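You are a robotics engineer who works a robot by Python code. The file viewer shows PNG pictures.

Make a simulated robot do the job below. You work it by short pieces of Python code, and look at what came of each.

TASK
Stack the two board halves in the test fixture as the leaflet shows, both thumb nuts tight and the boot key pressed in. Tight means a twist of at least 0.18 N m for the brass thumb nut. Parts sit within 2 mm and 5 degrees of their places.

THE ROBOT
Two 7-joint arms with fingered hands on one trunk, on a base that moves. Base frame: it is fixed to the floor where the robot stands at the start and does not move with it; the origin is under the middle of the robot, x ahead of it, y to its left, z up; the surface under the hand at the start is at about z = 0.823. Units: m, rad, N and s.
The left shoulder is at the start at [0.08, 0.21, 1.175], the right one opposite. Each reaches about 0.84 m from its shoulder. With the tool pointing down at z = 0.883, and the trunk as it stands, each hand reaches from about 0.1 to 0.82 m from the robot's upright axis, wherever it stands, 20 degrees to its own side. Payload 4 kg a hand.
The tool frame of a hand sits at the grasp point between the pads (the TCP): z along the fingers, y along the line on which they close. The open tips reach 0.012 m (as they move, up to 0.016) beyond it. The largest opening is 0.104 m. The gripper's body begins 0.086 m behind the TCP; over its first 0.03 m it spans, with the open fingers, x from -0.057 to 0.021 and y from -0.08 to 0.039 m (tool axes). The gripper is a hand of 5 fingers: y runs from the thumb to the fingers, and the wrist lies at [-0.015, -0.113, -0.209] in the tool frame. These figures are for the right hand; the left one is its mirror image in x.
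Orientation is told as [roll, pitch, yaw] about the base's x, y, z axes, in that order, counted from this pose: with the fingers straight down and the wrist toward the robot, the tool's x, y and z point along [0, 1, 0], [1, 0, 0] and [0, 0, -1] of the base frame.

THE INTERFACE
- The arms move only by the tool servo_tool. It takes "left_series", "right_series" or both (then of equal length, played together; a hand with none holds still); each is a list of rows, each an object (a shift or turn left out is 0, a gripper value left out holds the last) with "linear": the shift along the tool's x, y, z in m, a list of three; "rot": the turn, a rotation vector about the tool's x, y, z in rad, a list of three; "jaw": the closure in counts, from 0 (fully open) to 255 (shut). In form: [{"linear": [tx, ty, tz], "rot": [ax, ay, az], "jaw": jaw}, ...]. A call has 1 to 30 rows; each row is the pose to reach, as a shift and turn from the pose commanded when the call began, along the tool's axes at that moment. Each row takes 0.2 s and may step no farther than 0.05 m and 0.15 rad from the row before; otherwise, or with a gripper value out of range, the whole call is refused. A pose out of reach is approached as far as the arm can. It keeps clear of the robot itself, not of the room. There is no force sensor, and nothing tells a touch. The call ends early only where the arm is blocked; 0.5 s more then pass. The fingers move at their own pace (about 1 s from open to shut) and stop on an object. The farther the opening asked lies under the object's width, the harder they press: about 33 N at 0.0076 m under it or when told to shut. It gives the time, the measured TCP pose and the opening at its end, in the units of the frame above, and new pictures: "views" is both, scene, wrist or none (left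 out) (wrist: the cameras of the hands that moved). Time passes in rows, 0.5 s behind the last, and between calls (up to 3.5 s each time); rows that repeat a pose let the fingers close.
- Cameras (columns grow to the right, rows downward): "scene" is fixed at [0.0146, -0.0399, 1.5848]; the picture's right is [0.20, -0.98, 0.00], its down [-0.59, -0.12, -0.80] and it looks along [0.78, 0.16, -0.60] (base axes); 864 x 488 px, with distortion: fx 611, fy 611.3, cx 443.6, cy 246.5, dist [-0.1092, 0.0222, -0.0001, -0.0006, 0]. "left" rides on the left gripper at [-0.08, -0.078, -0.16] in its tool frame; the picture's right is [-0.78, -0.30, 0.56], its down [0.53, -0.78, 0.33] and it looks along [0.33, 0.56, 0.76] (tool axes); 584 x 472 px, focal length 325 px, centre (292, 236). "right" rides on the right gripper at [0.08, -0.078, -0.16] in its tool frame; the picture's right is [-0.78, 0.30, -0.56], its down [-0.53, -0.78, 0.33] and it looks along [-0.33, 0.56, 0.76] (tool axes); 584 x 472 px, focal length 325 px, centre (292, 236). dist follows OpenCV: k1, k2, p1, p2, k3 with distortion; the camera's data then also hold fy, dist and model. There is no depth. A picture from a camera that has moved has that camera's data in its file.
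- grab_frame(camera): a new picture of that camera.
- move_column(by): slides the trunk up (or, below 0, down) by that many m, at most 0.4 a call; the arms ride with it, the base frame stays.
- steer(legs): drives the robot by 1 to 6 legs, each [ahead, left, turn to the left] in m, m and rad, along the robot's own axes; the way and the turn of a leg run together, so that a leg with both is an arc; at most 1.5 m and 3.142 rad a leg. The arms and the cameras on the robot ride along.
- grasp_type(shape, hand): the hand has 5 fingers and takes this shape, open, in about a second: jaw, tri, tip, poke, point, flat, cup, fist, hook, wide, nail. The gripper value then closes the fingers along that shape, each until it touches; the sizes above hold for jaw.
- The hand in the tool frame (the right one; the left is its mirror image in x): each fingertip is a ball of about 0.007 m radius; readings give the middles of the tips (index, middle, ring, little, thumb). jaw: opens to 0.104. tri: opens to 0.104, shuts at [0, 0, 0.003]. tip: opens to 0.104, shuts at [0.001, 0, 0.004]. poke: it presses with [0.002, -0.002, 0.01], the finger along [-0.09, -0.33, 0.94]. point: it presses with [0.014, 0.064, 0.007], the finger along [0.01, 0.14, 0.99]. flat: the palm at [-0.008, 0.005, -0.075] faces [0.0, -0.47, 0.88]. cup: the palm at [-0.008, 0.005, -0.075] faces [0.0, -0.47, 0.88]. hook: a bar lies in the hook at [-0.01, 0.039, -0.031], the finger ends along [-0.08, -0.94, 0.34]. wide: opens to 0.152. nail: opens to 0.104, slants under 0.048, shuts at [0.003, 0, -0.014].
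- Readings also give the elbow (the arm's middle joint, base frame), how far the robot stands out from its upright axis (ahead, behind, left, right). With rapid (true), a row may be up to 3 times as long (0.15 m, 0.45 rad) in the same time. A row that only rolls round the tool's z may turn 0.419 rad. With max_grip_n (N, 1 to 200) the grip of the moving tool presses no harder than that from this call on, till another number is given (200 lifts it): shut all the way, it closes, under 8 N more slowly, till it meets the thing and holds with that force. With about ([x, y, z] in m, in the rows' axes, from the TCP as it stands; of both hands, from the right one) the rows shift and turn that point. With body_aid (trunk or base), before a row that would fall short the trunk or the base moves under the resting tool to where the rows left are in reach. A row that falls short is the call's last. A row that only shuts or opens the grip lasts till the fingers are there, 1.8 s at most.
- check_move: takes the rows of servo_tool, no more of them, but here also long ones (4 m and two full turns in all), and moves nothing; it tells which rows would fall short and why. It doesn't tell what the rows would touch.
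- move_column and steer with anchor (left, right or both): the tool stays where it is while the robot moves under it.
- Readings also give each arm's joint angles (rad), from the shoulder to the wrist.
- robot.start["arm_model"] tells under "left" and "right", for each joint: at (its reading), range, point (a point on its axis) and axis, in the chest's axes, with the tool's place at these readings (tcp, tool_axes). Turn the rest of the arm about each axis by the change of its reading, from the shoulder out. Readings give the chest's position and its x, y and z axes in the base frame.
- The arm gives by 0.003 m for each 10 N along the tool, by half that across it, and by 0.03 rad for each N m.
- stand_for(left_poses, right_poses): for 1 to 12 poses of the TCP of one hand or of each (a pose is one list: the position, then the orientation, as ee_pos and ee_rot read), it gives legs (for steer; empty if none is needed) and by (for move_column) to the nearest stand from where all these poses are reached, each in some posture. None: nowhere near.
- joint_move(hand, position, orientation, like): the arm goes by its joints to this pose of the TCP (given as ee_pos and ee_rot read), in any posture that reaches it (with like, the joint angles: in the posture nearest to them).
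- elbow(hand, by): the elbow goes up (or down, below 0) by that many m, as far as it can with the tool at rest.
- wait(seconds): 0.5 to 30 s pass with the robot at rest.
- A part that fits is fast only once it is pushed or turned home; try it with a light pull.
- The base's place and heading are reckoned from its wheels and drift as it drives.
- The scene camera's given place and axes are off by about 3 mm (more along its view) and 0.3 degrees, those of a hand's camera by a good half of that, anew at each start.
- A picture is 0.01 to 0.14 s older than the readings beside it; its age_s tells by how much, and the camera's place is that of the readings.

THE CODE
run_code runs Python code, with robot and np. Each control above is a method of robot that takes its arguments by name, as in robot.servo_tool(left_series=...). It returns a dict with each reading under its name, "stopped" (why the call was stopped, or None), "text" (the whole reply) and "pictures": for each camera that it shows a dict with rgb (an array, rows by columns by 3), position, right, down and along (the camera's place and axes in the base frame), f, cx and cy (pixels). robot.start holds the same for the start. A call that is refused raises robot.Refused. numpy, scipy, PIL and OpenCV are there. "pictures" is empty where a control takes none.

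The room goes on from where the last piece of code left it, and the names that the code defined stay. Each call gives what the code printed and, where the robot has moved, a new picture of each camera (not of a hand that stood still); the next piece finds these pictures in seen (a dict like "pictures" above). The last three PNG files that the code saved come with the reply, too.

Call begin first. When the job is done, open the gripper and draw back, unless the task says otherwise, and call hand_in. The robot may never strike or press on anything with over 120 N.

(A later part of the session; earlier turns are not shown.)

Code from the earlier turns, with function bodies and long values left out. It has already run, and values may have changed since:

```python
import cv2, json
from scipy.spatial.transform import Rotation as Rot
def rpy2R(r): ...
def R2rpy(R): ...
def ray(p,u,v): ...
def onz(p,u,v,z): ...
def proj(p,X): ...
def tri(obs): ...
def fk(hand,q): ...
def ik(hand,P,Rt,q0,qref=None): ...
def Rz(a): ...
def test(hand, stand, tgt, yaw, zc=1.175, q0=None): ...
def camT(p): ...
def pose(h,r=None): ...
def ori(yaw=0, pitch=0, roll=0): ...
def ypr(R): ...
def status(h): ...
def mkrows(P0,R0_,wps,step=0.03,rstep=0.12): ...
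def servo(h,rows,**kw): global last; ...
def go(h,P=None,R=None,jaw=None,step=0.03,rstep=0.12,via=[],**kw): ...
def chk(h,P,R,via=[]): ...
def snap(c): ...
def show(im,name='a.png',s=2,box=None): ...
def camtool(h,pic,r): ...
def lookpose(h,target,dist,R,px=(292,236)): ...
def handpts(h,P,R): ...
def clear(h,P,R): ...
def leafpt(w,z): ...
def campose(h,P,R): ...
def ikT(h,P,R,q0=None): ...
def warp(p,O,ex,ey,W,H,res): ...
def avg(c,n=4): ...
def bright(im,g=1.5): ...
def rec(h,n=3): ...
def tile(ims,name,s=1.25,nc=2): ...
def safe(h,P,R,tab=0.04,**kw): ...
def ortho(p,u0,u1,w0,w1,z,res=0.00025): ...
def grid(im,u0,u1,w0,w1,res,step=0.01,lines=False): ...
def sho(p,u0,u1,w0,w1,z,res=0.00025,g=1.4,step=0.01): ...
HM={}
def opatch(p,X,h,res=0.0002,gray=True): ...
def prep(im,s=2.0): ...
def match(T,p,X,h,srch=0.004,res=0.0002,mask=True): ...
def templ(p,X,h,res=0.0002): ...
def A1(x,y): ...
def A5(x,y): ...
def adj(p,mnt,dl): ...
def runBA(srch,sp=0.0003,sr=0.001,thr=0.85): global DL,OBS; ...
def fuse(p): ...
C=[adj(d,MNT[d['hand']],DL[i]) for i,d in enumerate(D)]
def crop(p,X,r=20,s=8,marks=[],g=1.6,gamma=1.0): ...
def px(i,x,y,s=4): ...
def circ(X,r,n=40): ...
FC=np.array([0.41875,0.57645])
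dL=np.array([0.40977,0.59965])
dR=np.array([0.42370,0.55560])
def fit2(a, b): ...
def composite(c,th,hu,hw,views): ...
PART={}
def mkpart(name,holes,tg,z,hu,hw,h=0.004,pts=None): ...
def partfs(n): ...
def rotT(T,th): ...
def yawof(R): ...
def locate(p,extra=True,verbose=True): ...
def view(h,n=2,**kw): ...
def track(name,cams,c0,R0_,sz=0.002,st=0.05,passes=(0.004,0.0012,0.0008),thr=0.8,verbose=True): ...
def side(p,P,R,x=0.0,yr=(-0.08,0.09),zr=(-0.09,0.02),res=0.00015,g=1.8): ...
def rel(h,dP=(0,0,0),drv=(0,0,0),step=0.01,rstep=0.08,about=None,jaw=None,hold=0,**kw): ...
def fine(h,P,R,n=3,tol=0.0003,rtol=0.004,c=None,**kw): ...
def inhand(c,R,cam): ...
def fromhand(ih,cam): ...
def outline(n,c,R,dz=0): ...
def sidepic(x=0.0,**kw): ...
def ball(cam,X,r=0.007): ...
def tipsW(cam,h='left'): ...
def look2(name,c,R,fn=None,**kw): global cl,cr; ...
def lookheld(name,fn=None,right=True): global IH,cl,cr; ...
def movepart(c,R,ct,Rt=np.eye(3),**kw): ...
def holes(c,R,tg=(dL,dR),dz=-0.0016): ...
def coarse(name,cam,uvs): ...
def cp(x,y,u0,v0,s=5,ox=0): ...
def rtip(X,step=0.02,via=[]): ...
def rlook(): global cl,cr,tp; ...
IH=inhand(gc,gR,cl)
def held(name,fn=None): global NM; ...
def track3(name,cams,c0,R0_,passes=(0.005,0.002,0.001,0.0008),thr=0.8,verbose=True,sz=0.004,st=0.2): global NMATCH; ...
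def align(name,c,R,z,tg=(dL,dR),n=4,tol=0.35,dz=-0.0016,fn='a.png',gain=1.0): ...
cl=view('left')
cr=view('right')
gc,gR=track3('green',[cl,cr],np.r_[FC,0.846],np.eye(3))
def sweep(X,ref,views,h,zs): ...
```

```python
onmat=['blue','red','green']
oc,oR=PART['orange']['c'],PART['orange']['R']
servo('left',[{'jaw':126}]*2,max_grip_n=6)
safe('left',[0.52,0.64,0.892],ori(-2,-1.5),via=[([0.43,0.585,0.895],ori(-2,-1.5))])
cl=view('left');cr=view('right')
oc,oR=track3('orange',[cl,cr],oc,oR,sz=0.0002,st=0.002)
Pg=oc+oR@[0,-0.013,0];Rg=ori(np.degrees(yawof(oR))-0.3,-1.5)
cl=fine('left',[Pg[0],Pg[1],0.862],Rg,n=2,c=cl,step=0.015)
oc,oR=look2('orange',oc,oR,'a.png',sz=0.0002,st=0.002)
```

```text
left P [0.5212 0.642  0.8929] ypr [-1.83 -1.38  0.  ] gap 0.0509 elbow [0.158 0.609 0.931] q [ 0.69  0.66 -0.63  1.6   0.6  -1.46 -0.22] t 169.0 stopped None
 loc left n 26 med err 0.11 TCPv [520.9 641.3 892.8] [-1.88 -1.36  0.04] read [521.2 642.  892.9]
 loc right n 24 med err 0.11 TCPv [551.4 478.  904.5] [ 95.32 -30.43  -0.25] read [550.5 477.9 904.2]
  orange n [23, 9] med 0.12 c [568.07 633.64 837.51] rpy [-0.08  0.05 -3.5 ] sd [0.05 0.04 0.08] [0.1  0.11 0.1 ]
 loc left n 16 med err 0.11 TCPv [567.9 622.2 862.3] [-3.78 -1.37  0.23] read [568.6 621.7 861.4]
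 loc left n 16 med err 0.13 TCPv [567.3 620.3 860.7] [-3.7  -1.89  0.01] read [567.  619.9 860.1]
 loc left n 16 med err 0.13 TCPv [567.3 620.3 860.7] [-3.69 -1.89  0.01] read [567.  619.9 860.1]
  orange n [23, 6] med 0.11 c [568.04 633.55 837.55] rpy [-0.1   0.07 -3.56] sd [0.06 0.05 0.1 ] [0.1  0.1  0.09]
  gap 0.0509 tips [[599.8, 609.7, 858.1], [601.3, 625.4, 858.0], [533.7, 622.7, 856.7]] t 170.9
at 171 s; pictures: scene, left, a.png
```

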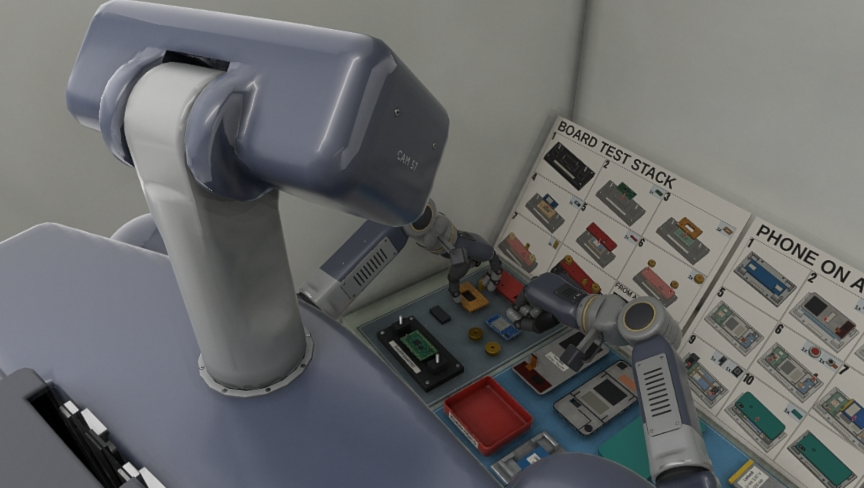

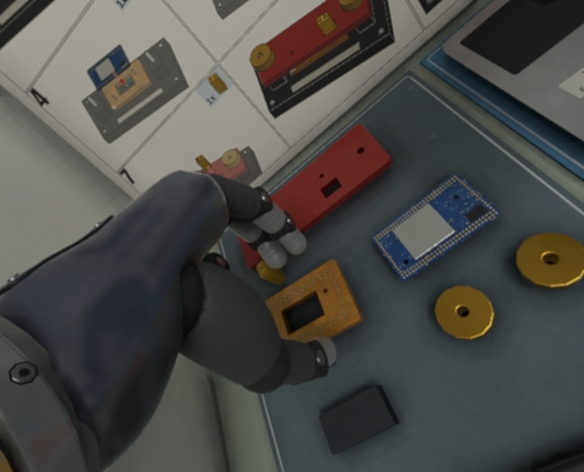

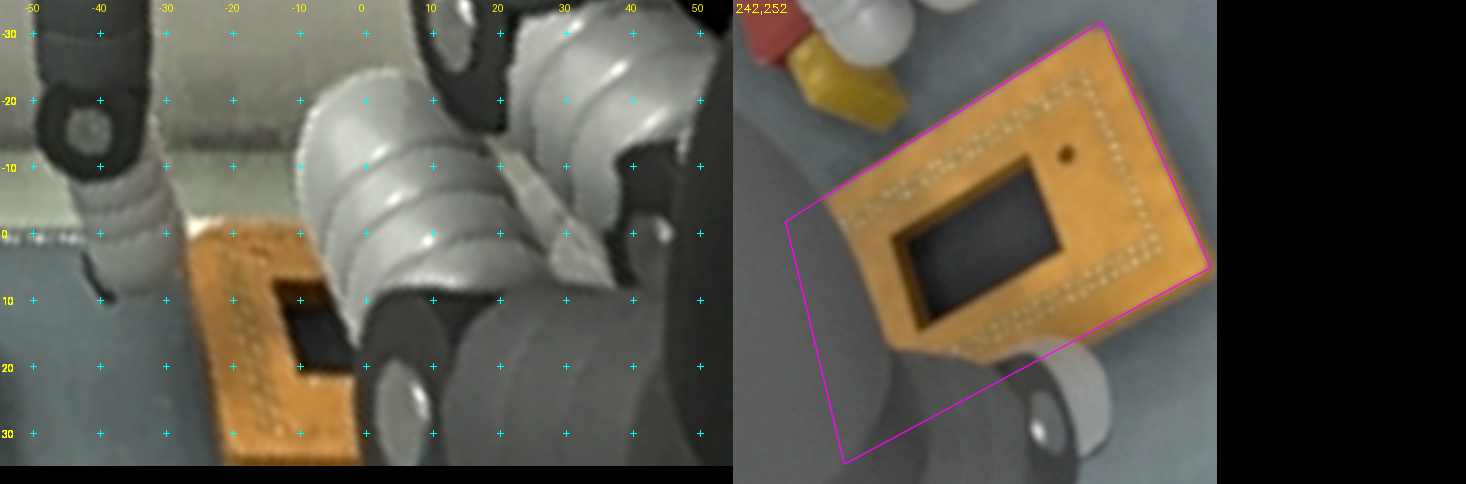

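```python
Pg=oc+oR@[0,-0.013,0]
cl=fine('left',[Pg[0],Pg[1],0.841],Rg,n=1,c=cl,step=0.004)
cl=fine('left',[Pg[0],Pg[1],0.8382],Rg,n=2,c=cl,step=0.004,tol=0.0005,rtol=0.008)
servo('left',[{'jaw':139}]*2)
oc,oR=look2('orange',oc,oR,sz=0.0005,st=0.01)
servo('left',[{'jaw':159}]*2)
oc,oR=look2('orange',oc,oR,'a.png',sz=0.0005,st=0.02)
IH=inhand(oc,oR,cl)
rel('left',[0,0,0.0025],step=0.002)
oc,oR=lookheld('orange')
last=robot.wait(seconds=2)
oc,oR=lookheld('orange','b.png')
```

```text
loc left n 16 med err 0.14 TCPv [566.2 620.  841.9] [-3.75 -1.33  0.08] read [566.4 620.1 841.9]
 loc left n 16 med err 0.11 TCPv [566.8 619.8 837.9] [-3.72 -1.31  0.1 ] read [568.2 620.  837.7]
 loc left n 16 med err 0.11 TCPv [567.6 620.9 838. ] [-4.19 -1.76 -0.19] read [567.9 621.  836.4]
 loc left n 16 med err 0.13 TCPv [567.5 620.8 838.1] [-4.2  -1.75 -0.18] read [567.8 620.9 836.5]
  orange n [16, 7] med 0.07 c [569.21 633.59 837.7 ] rpy [-0.24  0.32 -2.29] sd [0.06 0.06 0.1 ] [0.19 0.25 0.12]
  gap 0.0471 tips [[597.5, 610.1, 834.9], [599.0, 626.9, 835.0], [536.5, 622.3, 834.2]] t 174.2
 loc left n 16 med err 0.09 TCPv [567.6 620.8 838. ] [-4.21 -1.76 -0.18] read [567.8 620.9 836.5]
  orange n [14, 7] med 0.07 c [568.83 633.38 837.76] rpy [-0.39  0.13 -3.75] sd [0.07 0.07 0.11] [0.21 0.32 0.14]
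  gap 0.0399 tips [[594.2, 609.5, 835.4], [596.7, 626.8, 834.9], [539.7, 623.1, 833.6]] t 175.5
 loc left n 16 med err 0.12 TCPv [567.8 620.5 839.8] [-4.22 -1.69 -0.18] read [567.5 620.6 839.5]
  orange n [15, 7] med 0.08 c [569.5  633.44 838.5 ] rpy [-2.31  0.84 -3.27] sd [0.07 0.08 0.11] [0.22 0.29 0.12]
  gap 0.0394 in hand [12.99  0.71  1.25] [-2.1   2.53  0.96] t 176.4
 loc left n 16 med err 0.15 TCPv [567.9 620.6 839.6] [-4.21 -1.77 -0.25] read [567.5 620.7 839.5]
  orange n [17, 6] med 0.09 c [568.61 633.61 838.75] rpy [-3.02  0.14 -3.48] sd [0.07 0.07 0.11] [0.22 0.28 0.12]
  gap 0.0411 in hand [12.99 -0.23  0.83] [-2.75  1.91  0.73] t 178.4
at 178 s; pictures: scene, left, a.png, b.png
```

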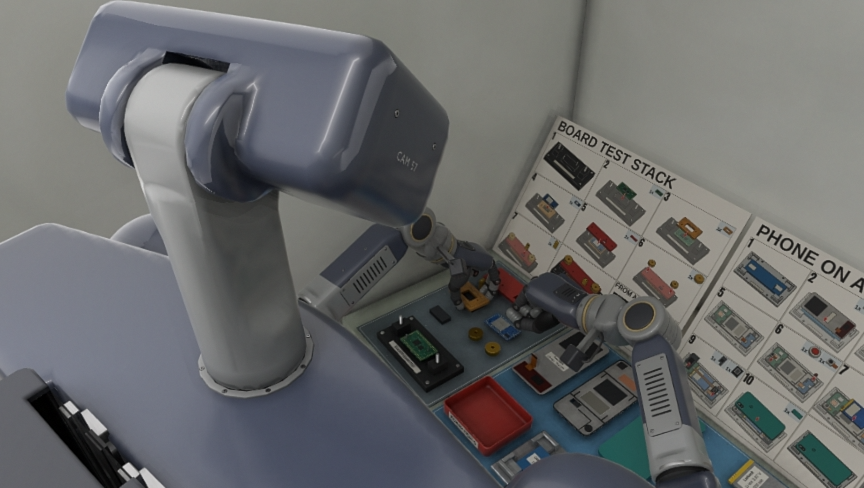

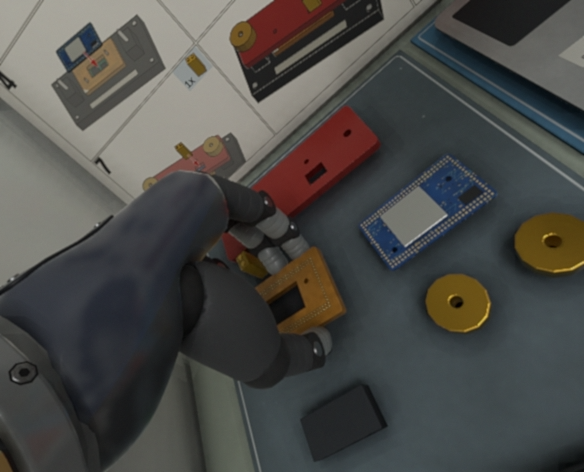

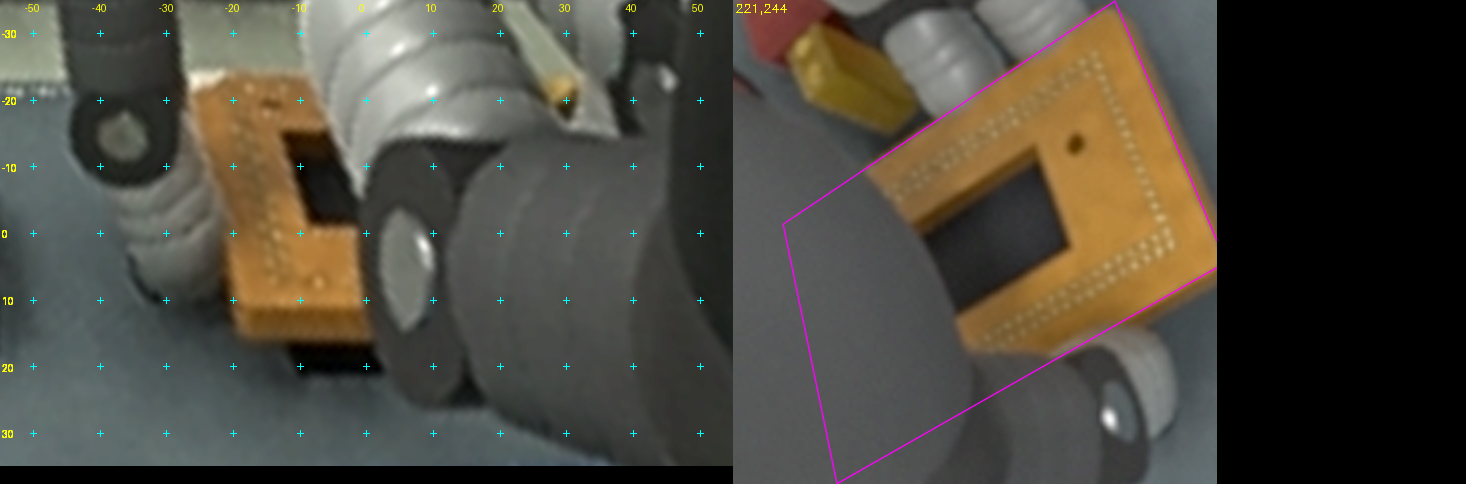

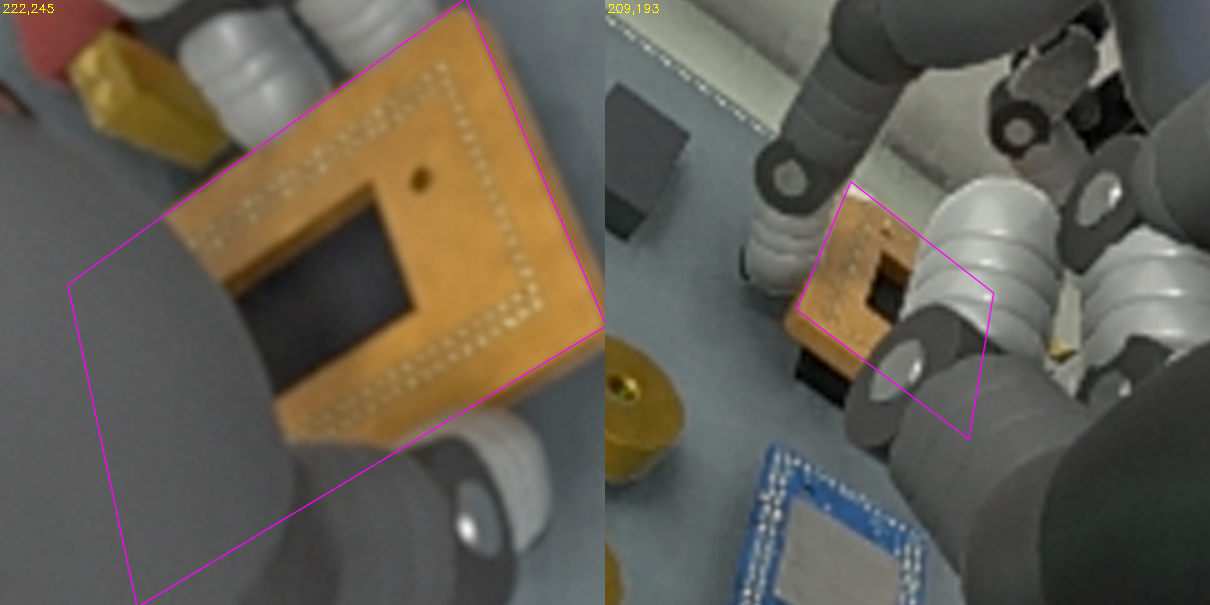

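```python
servo('left',[{'jaw':159}]*2,max_grip_n=20)
oc,oR=lookheld('orange')
rel('left',[0,0,0.003],step=0.002)
oc,oR=lookheld('orange')
for i in range(2):
    last=robot.wait(seconds=2)
    oc,oR=lookheld('orange','b.png')
```

```text
loc left n 16 med err 0.15 TCPv [567.8 620.6 839.6] [-4.21 -1.77 -0.25] read [567.5 620.7 839.5]
  orange n [15, 6] med 0.09 c [569.32 633.68 838.36] rpy [-2.2   0.73 -3.3 ] sd [0.09 0.1  0.14] [0.26 0.3  0.13]
  gap 0.0391 in hand [13.11  0.47  1.24] [-1.92  2.5   0.92] t 179.3
 loc left n 16 med err 0.15 TCPv [567.8 621.8 843.5] [-4.2  -1.74 -0.17] read [566.7 621.5 843.6]
  orange n [17, 3] med 0.10 c [568.67 634.39 842.61] rpy [-1.67  0.11 -3.58] sd [0.09 0.08 0.13] [0.26 0.29 0.13]
  gap 0.0408 in hand [12.68 -0.08  0.83] [-1.48  1.85  0.62] t 180.2
 loc left n 16 med err 0.15 TCPv [568.  621.6 843.6] [-4.16 -1.79 -0.12] read [567.  621.4 843.7]
  orange n [15, 2] med 0.14 c [569.06 634.55 842.4 ] rpy [-2.35  0.6  -2.91] sd [0.11 0.09 0.18] [0.42 0.33 0.18]
  gap 0.0391 in hand [12.99  0.05  1.14] [-2.19  2.38  1.26] t 182.2
 loc left n 16 med err 0.14 TCPv [568.1 621.6 843.5] [-4.18 -1.79 -0.12] read [567.  621.4 843.7]
  orange n [14, 4] med 0.09 c [568.81 634.49 842.31] rpy [-3.99 -0.01 -4.26] sd [0.09 0.09 0.13] [0.29 0.32 0.15]
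  gap 0.0416 in hand [12.91 -0.26  1.17] [-3.87  1.79 -0.08] t 184.2
at 184 s; pictures: scene, left, b.png
```

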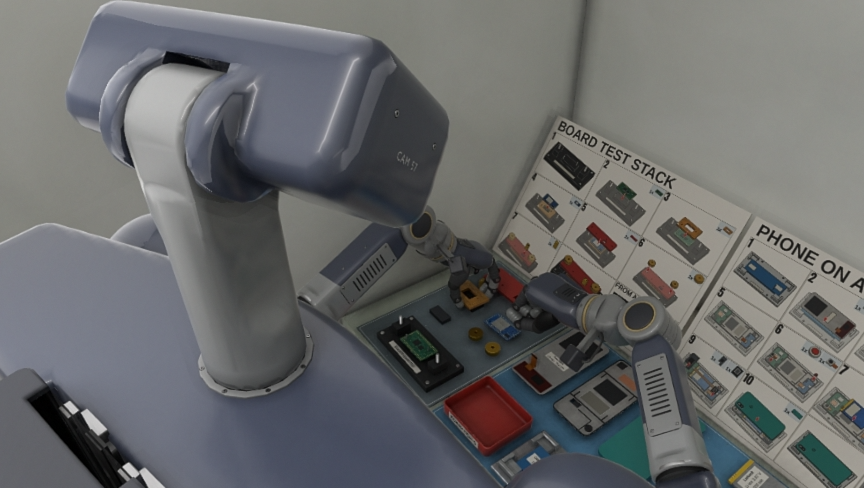

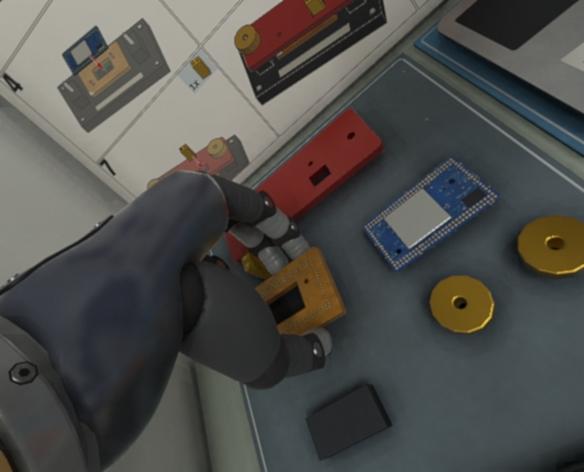

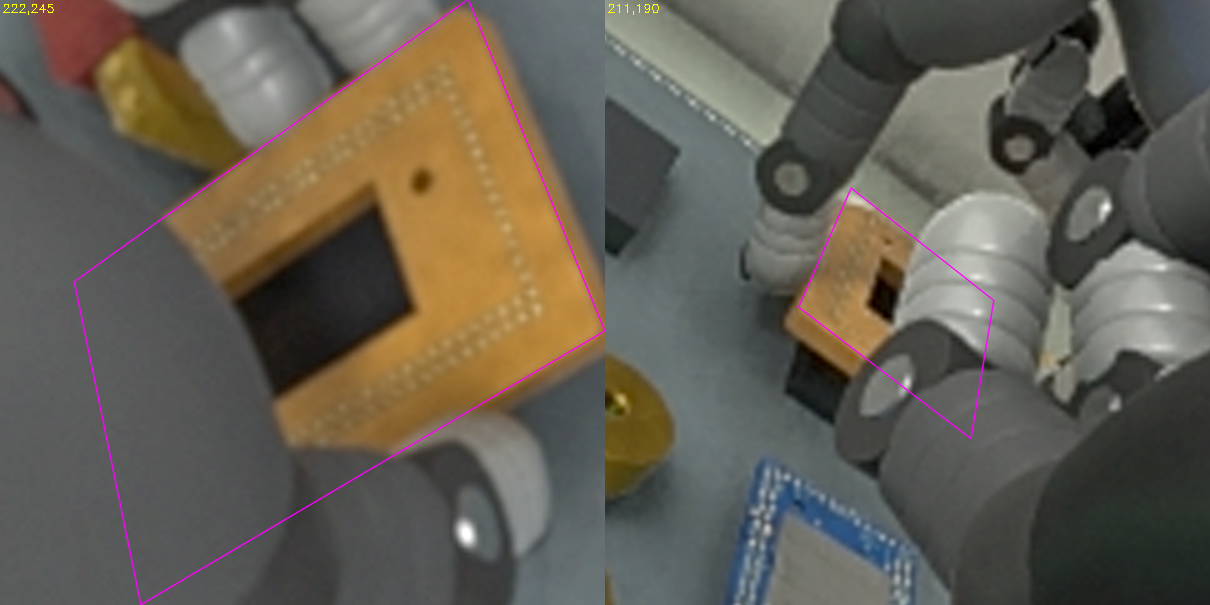

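```python
rel('left',[0,0,-0.002],step=0.002)
servo('left',[{'jaw':180}]*2,max_grip_n=8)
oc,oR=lookheld('orange')
for i in range(4):
    last=robot.wait(seconds=1.3)
    oc,oR=lookheld('orange','b.png')
```

```text
loc left n 16 med err 0.11 TCPv [567.6 622.  841.5] [-4.16 -1.73 -0.12] read [568.6 621.  841.7]
  orange n [16, 4] med 0.12 c [568.89 634.77 839.88] rpy [-4.51  0.1  -3.07] sd [0.09 0.09 0.12] [0.26 0.31 0.15]
  gap 0.0391 in hand [12.82  0.32  1.62] [-4.36  1.82  1.09] t 185.6
 loc left n 16 med err 0.11 TCPv [567.6 622.  841.5] [-4.16 -1.73 -0.12] read [568.6 621.  841.7]
  orange n [14, 5] med 0.09 c [569.1  634.89 839.66] rpy [-4.92 -0.13 -3.29] sd [0.08 0.08 0.12] [0.24 0.31 0.14]
  gap 0.0388 in hand [12.93  0.52  1.87] [-4.77  1.59  0.88] t 186.9
 loc left n 16 med err 0.11 TCPv [567.6 622.  841.6] [-4.16 -1.73 -0.12] read [568.6 621.  841.7]
  orange n [15, 2] med 0.09 c [569.06 635.15 839.67] rpy [-4.74  0.36 -3.84] sd [0.1  0.09 0.15] [0.3  0.29 0.15]
  gap 0.0386 in hand [13.18  0.48  1.88] [-4.61  2.08  0.33] t 188.2
 loc left n 16 med err 0.13 TCPv [567.6 622.  841.6] [-4.16 -1.73 -0.12] read [568.6 621.  841.7]
  orange n [15, 3] med 0.11 c [569.   635.06 839.8 ] rpy [-4.86  0.37 -3.88] sd [0.09 0.08 0.14] [0.3  0.3  0.15]
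  gap 0.0386 in hand [13.1   0.4   1.74] [-4.73  2.1   0.29] t 189.5
 loc left n 16 med err 0.11 TCPv [567.6 622.  841.5] [-4.17 -1.73 -0.12] read [568.6 621.  841.7]
  orange n [15, 3] med 0.11 c [568.98 635.05 839.8 ] rpy [-4.89  0.41 -3.85] sd [0.09 0.08 0.13] [0.3  0.3  0.15]
  gap 0.0386 in hand [13.09  0.37  1.72] [-4.76  2.14  0.32] t 190.8
at 191 s; pictures: scene, left, b.png
```

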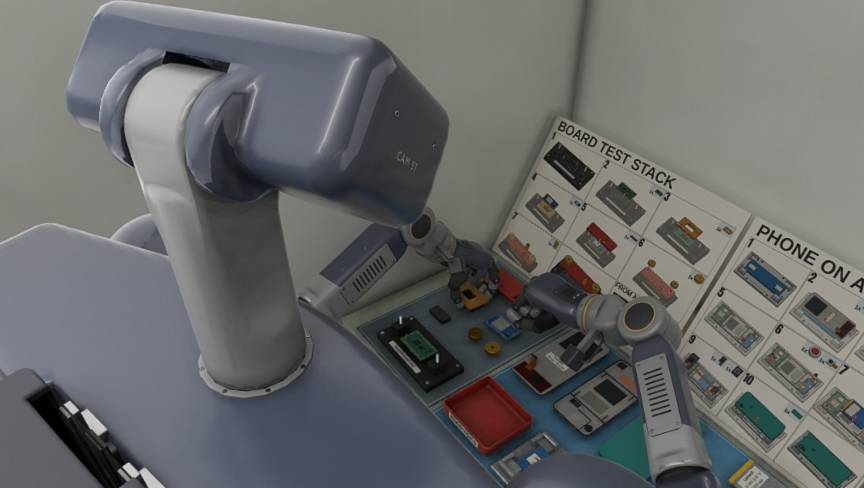

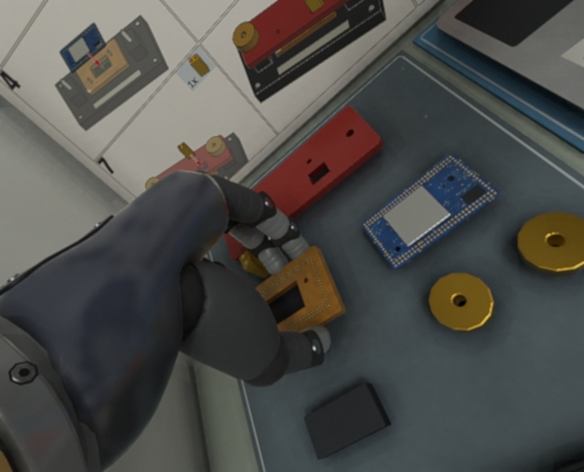

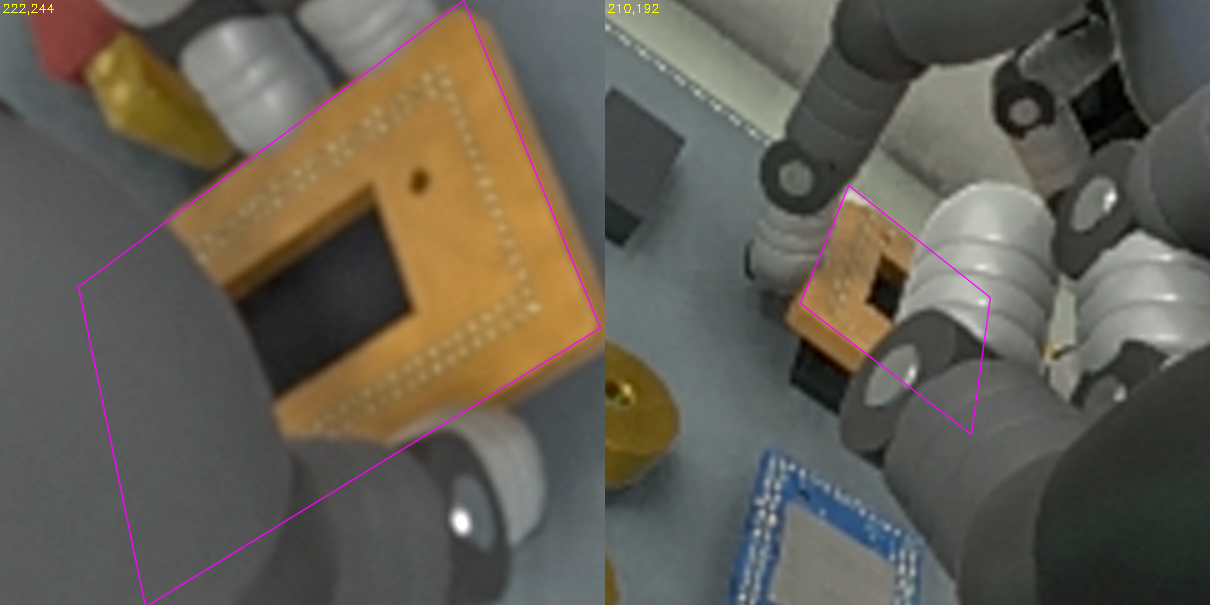

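```python
rel('left',[0,0,0.008],step=0.003);oc,oR=lookheld('orange');assert NMATCH>8
rel('left',[-0.002,0,0.025],step=0.005);oc,oR=lookheld('orange');assert NMATCH>8
movepart(oc,oR,[0.50,0.59,0.878],step=0.007,rstep=0.02);oc,oR=lookheld('orange');assert NMATCH>8
movepart(oc,oR,np.r_[FC,0.876],step=0.007);oc,oR=lookheld('orange','a.png');assert NMATCH>8
print(holes(oc,oR,dz=-0.0054))
```

```text
loc left n 16 med err 0.13 TCPv [567.8 622.1 850.3] [-4.24 -1.69 -0.21] read [568.7 622.6 850.4]
  orange n [13, 2] med 0.11 c [569.76 635.06 848.13] rpy [-3.95 -0.37 -4.65] sd [0.11 0.1  0.17] [0.4  0.37 0.2 ]
  gap 0.039 in hand [13.08  0.92  2.1 ] [-3.75  1.32 -0.41] t 191.9
 loc left n 16 med err 0.11 TCPv [566.  620.2 874.6] [-4.19 -1.73 -0.16] read [566.2 619.8 875.4]
  orange n [12, 3] med 0.10 c [567.21 633.03 872.75] rpy [-2.85 -0.04 -2.53] sd [0.12 0.13 0.17] [0.41 0.37 0.18]
  gap 0.039 in hand [12.85  0.27  1.85] [-2.65  1.68  1.66] t 193.6
 loc left n 28 med err 0.12 TCPv [499.6 578.5 879.3] [-1.74 -1.37  2.56] read [500.  578.8 879.1]
  orange n [12, 11] med 0.08 c [500.5  592.06 878.38] rpy [-0.92  0.04 -2.1 ] sd [0.04 0.06 0.06] [0.14 0.25 0.09]
  gap 0.0389 in hand [13.48  0.43  1.49] [-3.48  1.4  -0.42] t 196.4
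 loc left n 20 med err 0.13 TCPv [418.4 562.9 876.6] [ 0.3  -1.79  3.45] read [418.3 563.3 876.4]
  orange n [13, 18] med 0.11 c [418.73 576.09 875.81] rpy [ 0.21 -0.98  0.59] sd [0.03 0.04 0.04] [0.1  0.22 0.08]
  gap 0.039 in hand [13.1   0.41  1.54] [-3.23  0.82  0.24] t 199.2
[array([-0.17, -0.43]), array([ 0.29, -0.29])]
at 199 s; pictures: scene, left, a.png
```

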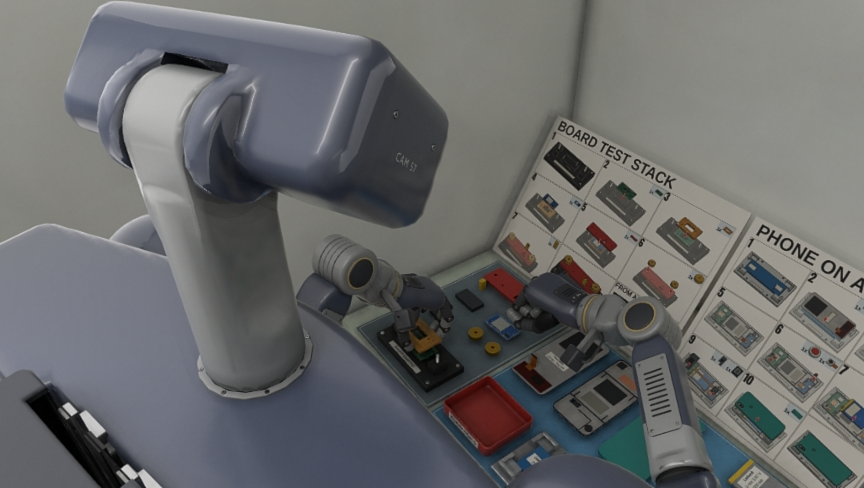

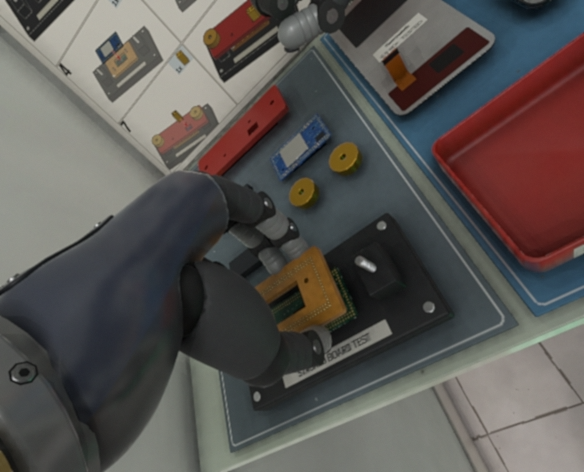

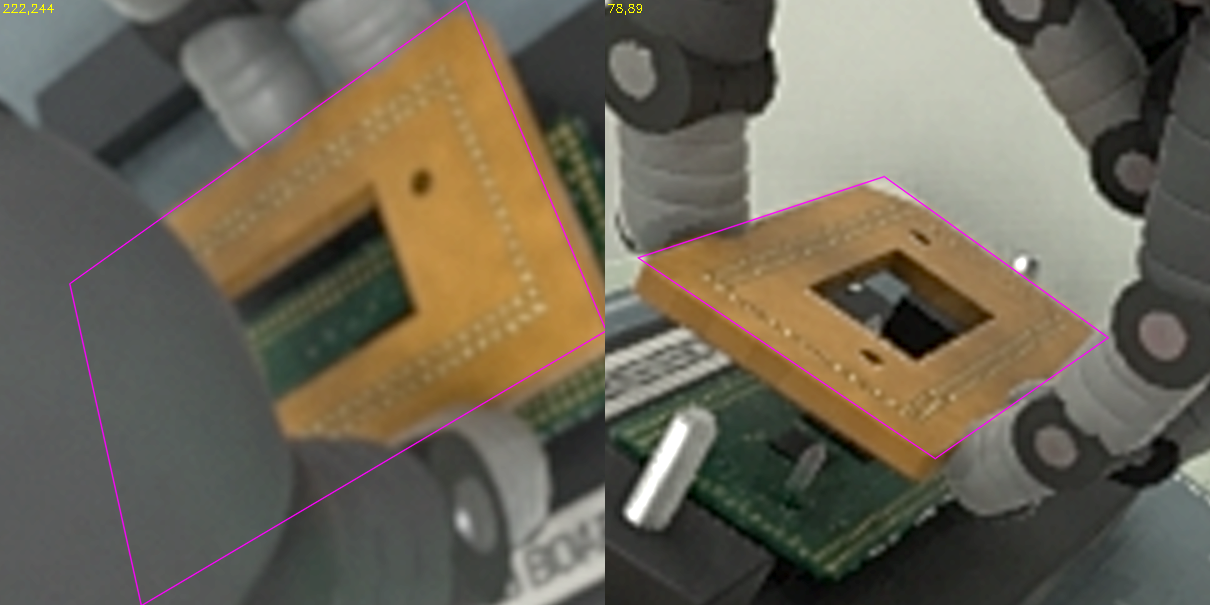

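```python
sh=np.array([0.0001,0.0002]);FC0=FC.copy();FC=FC+sh;dL=dL+sh;dR=dR+sh
oc,oR=align('orange',oc,oR,0.8657,tg=(dL,dR),dz=-0.0055,gain=0.7,n=5,tol=0.45)
```

```text
loc left n 19 med err 0.22 TCPv [418.9 562.4 865.1] [-0.16 -0.93  3.32] read [418.2 561.3 864.6]
  orange n [15, 19] med 0.09 c [419.31 575.66 864.16] rpy [0.03 0.   0.33] sd [0.02 0.04 0.04] [0.1  0.2  0.07]
  gap 0.039 in hand [13.15  0.41  1.69] [-3.28  0.96  0.44] t 200.3
   holes [array([ 0.33, -1.04]), array([ 0.59, -0.96])]
 loc left n 19 med err 0.15 TCPv [418.5 562.5 865.3] [-0.18 -0.92  3.32] read [417.9 561.5 864.9]
  orange n [15, 18] med 0.09 c [418.99 575.76 864.39] rpy [0.13 0.1  0.41] sd [0.02 0.04 0.04] [0.1  0.2  0.07]
  gap 0.039 in hand [13.17  0.39  1.69] [-3.18  1.06  0.53] t 200.7
   holes [array([-0.03, -0.94]), array([ 0.28, -0.84])]
 loc left n 18 med err 0.17 TCPv [417.5 564.2 866.8] [-0.67 -0.86  3.22] read [417.4 564.4 866.7]
  orange n [13, 17] med 0.09 c [418.11 577.52 865.76] rpy [ 0.04  0.28 -0.1 ] sd [0.02 0.04 0.04] [0.1  0.22 0.07]
  gap 0.039 in hand [13.22  0.43  1.76] [-3.17  1.17  0.51] t 201.1
   holes [array([-0.73,  0.89]), array([-0.81,  0.86])]
 loc left n 19 med err 0.18 TCPv [418.7 563.4 866. ] [-0.69 -0.88  3.32] read [419.8 562.4 866.4]
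  orange n [14, 18] med 0.08 c [419.2  576.57 865.17] rpy [ 0.11  0.27 -0.14] sd [0.02 0.04 0.04] [0.1  0.2  0.07]
  gap 0.039 in hand [13.15  0.37  1.63] [-3.2   1.18  0.49] t 201.6
   holes [array([ 0.38, -0.05]), array([ 0.27, -0.08])]
at 202 s; pictures: scene, left, a.png
```

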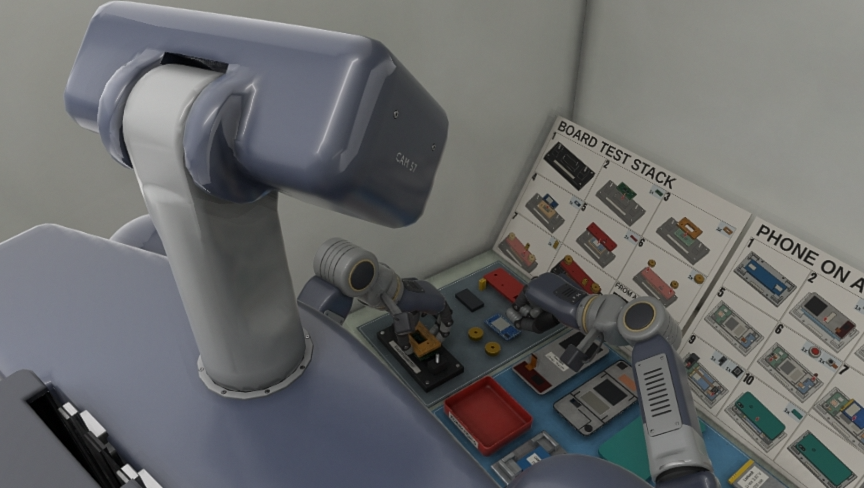

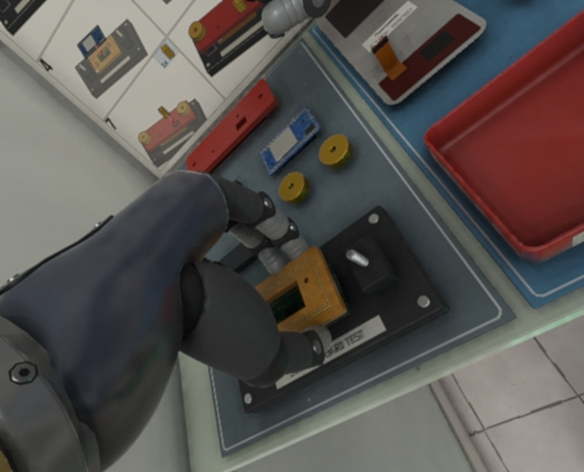

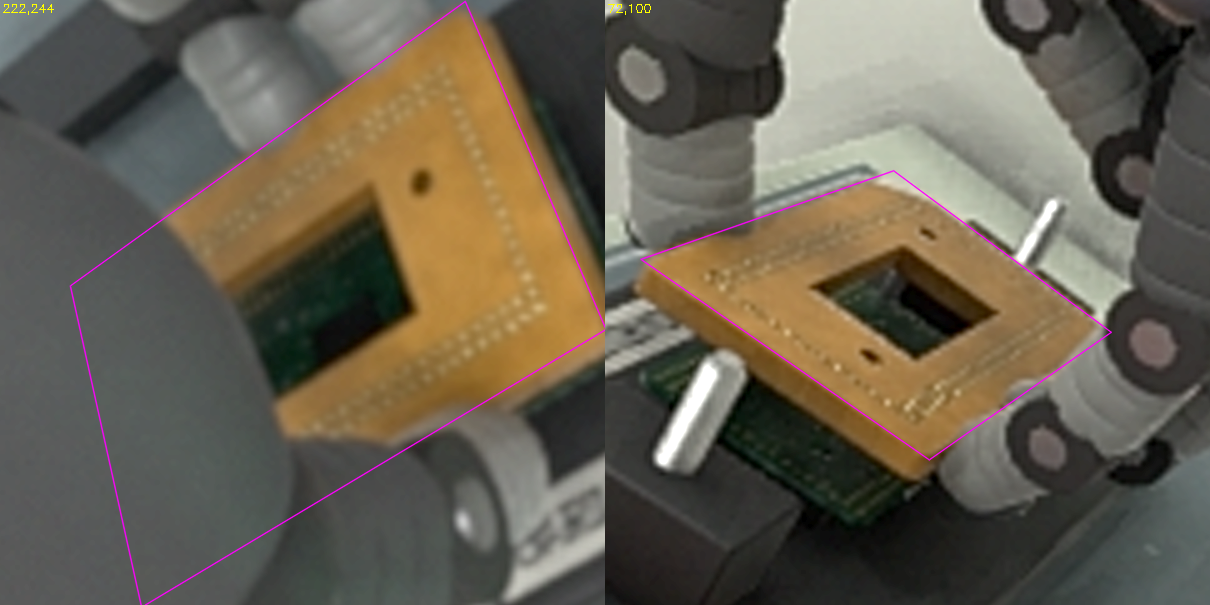

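```python
def descend(name,c,R,zs,dz,tg=None,gain=0.4,maxtilt=3.5,slip=0.0012):
    tg=tg or (dL,dR);z0=IH[0][2]
    for z in zs:
        rel('left',np.r_[(FC-c[:2])*gain,z-c[2]],Rot.from_matrix(R.T).as_rotvec()*gain,about=c,step=0.0015)
        c,R=lookheld(name,'a.png');print('   holes',holes(c,R,tg,dz))
        if IH[0][2]<z0-slip or np.degrees(np.arccos(R[2,2]))>maxtilt: print('halt');break
    return c,R
oc,oR=descend('orange',oc,oR,[0.8625,0.860,0.8565,0.853],-0.0055)
```

```text
loc left n 19 med err 0.16 TCPv [418.8 563.3 864.2] [-0.66 -0.9   3.29] read [418.4 563.6 863.5]
  orange n [15, 18] med 0.10 c [419.37 576.53 863.32] rpy [ 0.13  0.01 -0.25] sd [0.02 0.04 0.04] [0.1  0.2  0.07]
  gap 0.039 in hand [13.15  0.46  1.62] [-3.16  0.93  0.35] t 202.3
   holes [array([ 0.62, -0.06]), array([ 0.43, -0.12])]
 loc left n 18 med err 0.20 TCPv [417.7 563.6 861.6] [-0.69 -0.87  3.26] read [418.4 563.4 862.1]
  orange n [13, 18] med 0.09 c [418.34 576.86 860.53] rpy [-1.07 -0.19  0.17] sd [0.03 0.04 0.04] [0.1  0.21 0.08]
  gap 0.039 in hand [13.15  0.43  1.81] [-4.32  0.73  0.82] t 203.2
   holes [array([-0.56,  0.07]), array([-0.43,  0.12])]
 loc left n 19 med err 0.20 TCPv [417.3 563.4 857.6] [-0.68 -0.9   3.24] read [417.1 564.2 857.3]
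  orange n [16, 17] med 0.12 c [418.29 576.53 856.64] rpy [-0.77  0.02  0.17] sd [0.03 0.04 0.05] [0.11 0.2  0.08]
  gap 0.0392 in hand [13.04  0.77  1.72] [-4.    0.96  0.79] t 204.2
   holes [array([-0.63, -0.23]), array([-0.5 , -0.18])]
 loc left n 19 med err 0.19 TCPv [417.4 563.6 854.2] [-0.69 -1.15  3.62] read [416.6 565.1 853.2]
  orange n [14, 16] med 0.12 c [418.37 576.76 853.32] rpy [-0.48 -0.08  0.14] sd [0.03 0.05 0.05] [0.11 0.21 0.09]
  gap 0.0392 in hand [13.11  0.85  1.74] [-4.08  1.12  0.76] t 205.2
   holes [array([-0.52,  0.05]), array([-0.42,  0.08])]
at 205 s; pictures: scene, left, a.png
```

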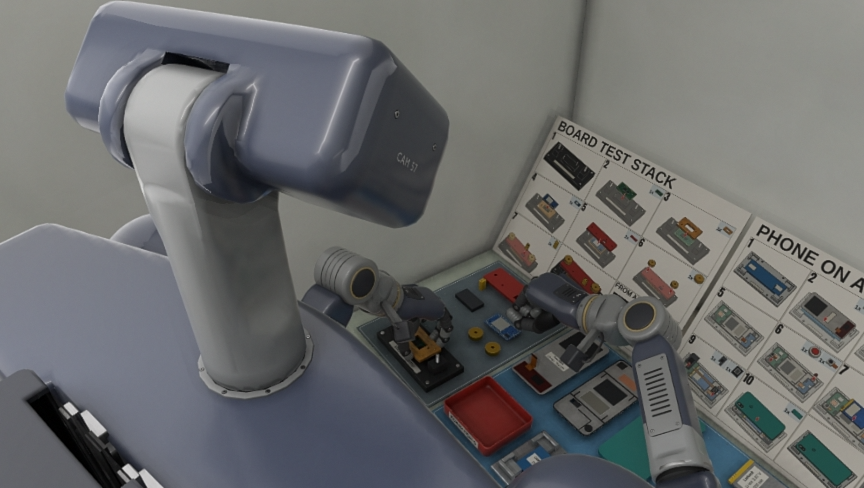

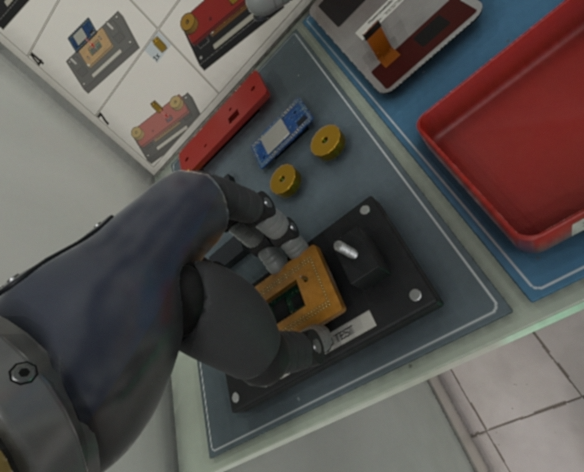

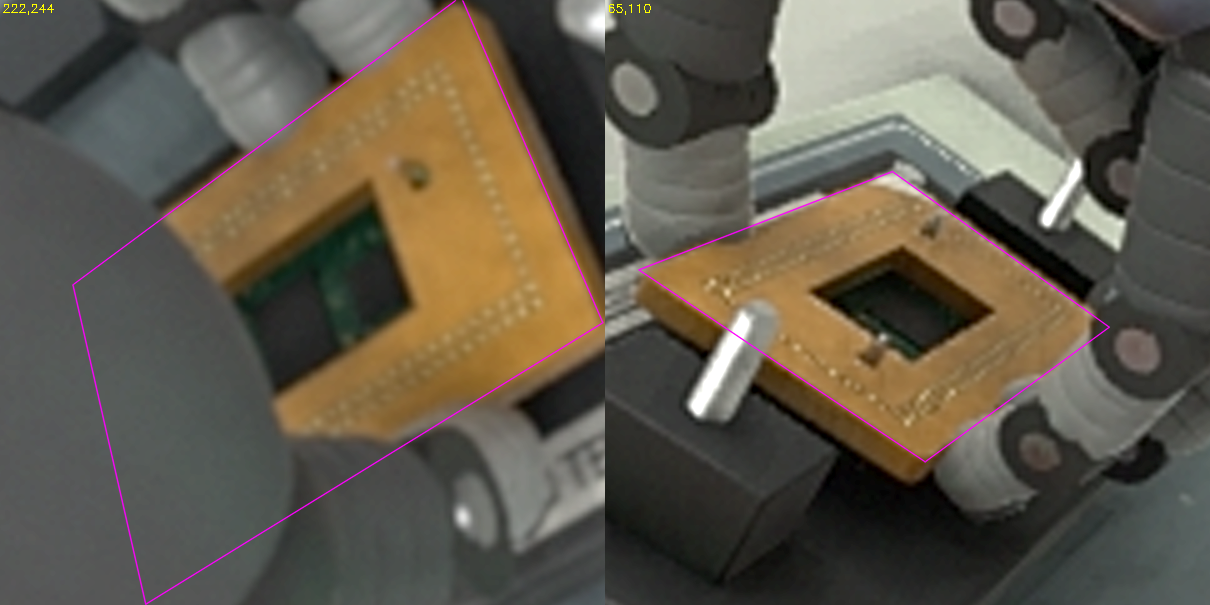

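```python
onmat=['blue','red']
rel('left',[0.0005,0,-0.0012],step=0.001)
servo('left',[{'jaw':125}]*2)
rel('left',[0,0.003,0.032],step=0.006)
cl=view('left');cr=view('right')
oc,oR=track3('orange',[cl,cr],np.r_[FC,0.852],np.eye(3));print(holes(oc,oR))
tile([crop(k,oc,70,4,[outline('orange',oc,oR)],gamma=.8) for k in (cl,cr)],'a.png',1)
```

```text
loc left n 18 med err 0.18 TCPv [418.2 566.5 884.1] [-0.67 -1.14  3.61] read [418.6 566.  884.1]
 loc right n 12 med err 0.15 TCPv [551.7 478.  904.3] [ 95.31 -30.44  -0.23] read [550.9 477.9 903.9]
  orange n [26, 14] med 0.10 c [418.65 576.69 851.37] rpy [-0.22  0.26 -0.21] sd [0.02 0.03 0.04] [0.1  0.17 0.06]
[array([-0.12,  0.06]), array([-0.28,  0.01])]
at 209 s; pictures: scene, left, a.png
```

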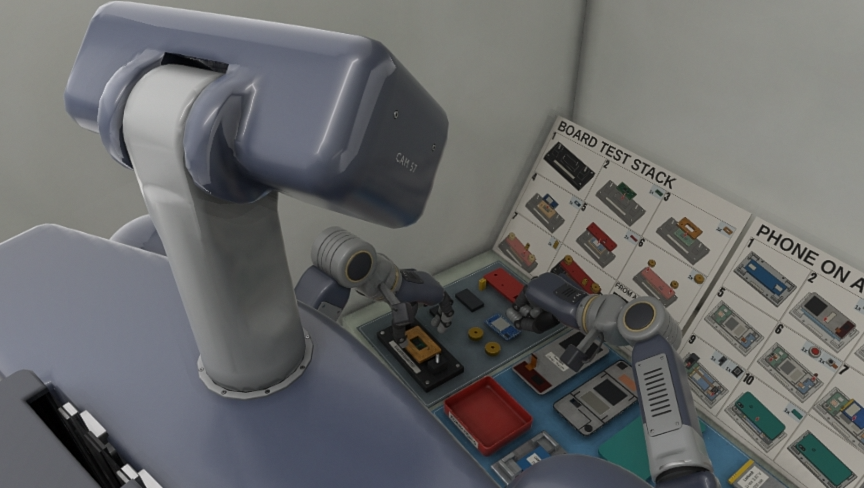

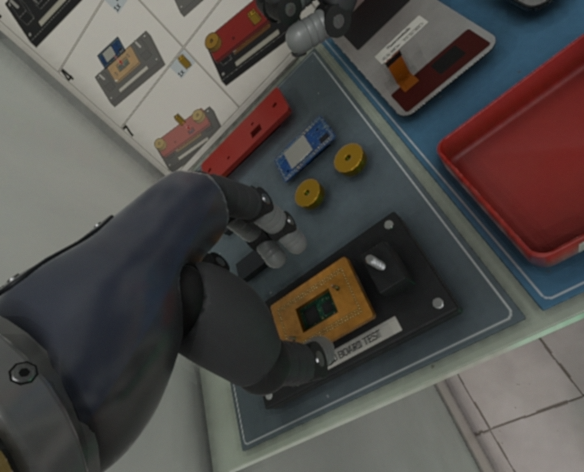

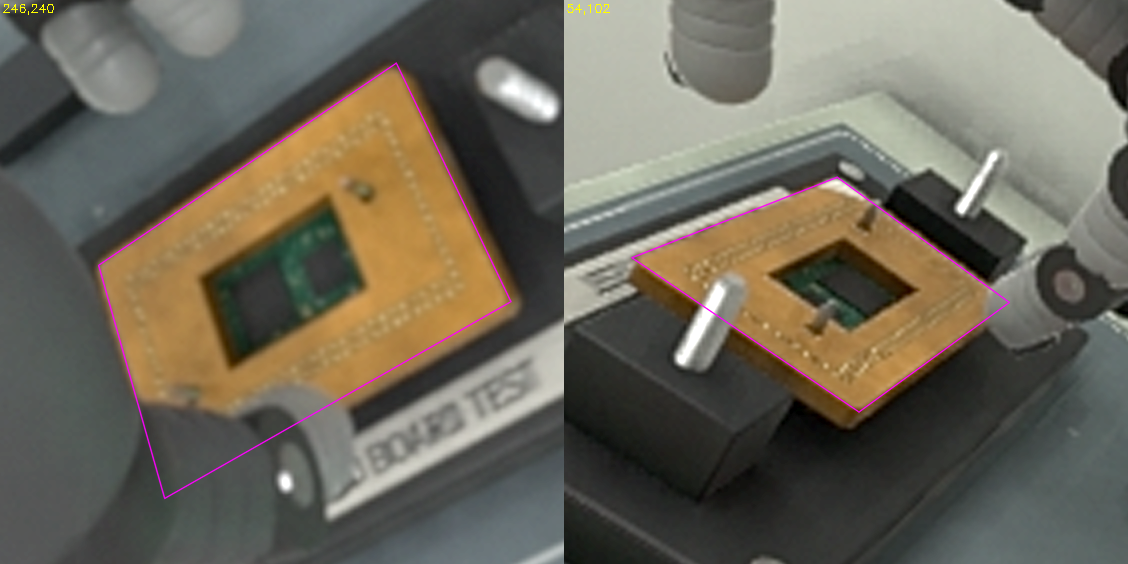

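```python
PART['orange']['c'],PART['orange']['R']=oc,oR
onmat=['red','orange']
safe('right',[0.63,0.405,0.91],ori(95,-30),tab=0.03)
bc,bR=PART['blue']['c'],PART['blue']['R']
servo('left',[{'jaw':148}]*2,max_grip_n=5)
Rg=ori(np.degrees(yawof(bR))-1.0,-1.8)
Pg=bc+bR@[0,-0.001,0]
safe('left',[Pg[0],Pg[1],0.885],Rg,via=[([0.45,0.565,0.895],Rg)])
cl=view('left');cr=view('right')
bc,bR=track3('blue',[cl,cr],bc,bR);Pg=bc+bR@[0,-0.001,0]
cl=fine('left',[Pg[0],Pg[1],0.852],Rg,n=1,c=cl,step=0.01)
bc,bR=look2('blue',bc,bR,'a.png')
```

```text
right P [0.6274 0.4057 0.9085] ypr [ 95.17 -29.85   0.06] gap 0.0001 elbow [0.424 0.019 0.988] q [ 0.41  0.93 -0.9   1.03  1.74 -1.13 -1.23] t 210.8 stopped None
left P [0.5717 0.5368 0.8878] ypr [ 1.83 -1.89  0.4 ] gap 0.0446 elbow [0.2   0.591 0.936] q [ 0.44  0.69 -0.74  1.58  0.4  -1.4   0.15] t 214.2 stopped None
 loc left n 1 med err 0.02 TCPv [571.4 537.3 887.9] [ 1.77 -1.84  0.41] read [571.7 536.8 887.8]
 loc right n 11 med err 0.22 TCPv [627.3 405.8 909.1] [ 95.13 -29.85   0.  ] read [627.2 405.7 908.9]
  blue n [27, 17] med 0.08 c [569.84 538.95 834.41] rpy [1.76 0.44 2.95] sd [0.03 0.03 0.06] [0.13 0.2  0.08]
 loc left n 3 med err 0.30 TCPv [569.7 538.1 849.1] [ 1.86 -1.55 -0.01] read [570.4 537.7 848.5]
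 loc left n 3 med err 0.29 TCPv [569.7 538.1 849.1] [ 1.86 -1.54 -0.01] read [570.4 537.7 848.5]
  blue n [29, 12] med 0.12 c [570.13 539.1  833.96] rpy [0.48 0.47 2.65] sd [0.04 0.04 0.08] [0.16 0.19 0.08]
  gap 0.0446 tips [[599.1, 529.9, 845.9], [598.5, 547.8, 846.8], [540.2, 538.4, 845.2]] t 215.4
at 215 s; pictures: scene, right, left, a.png
```

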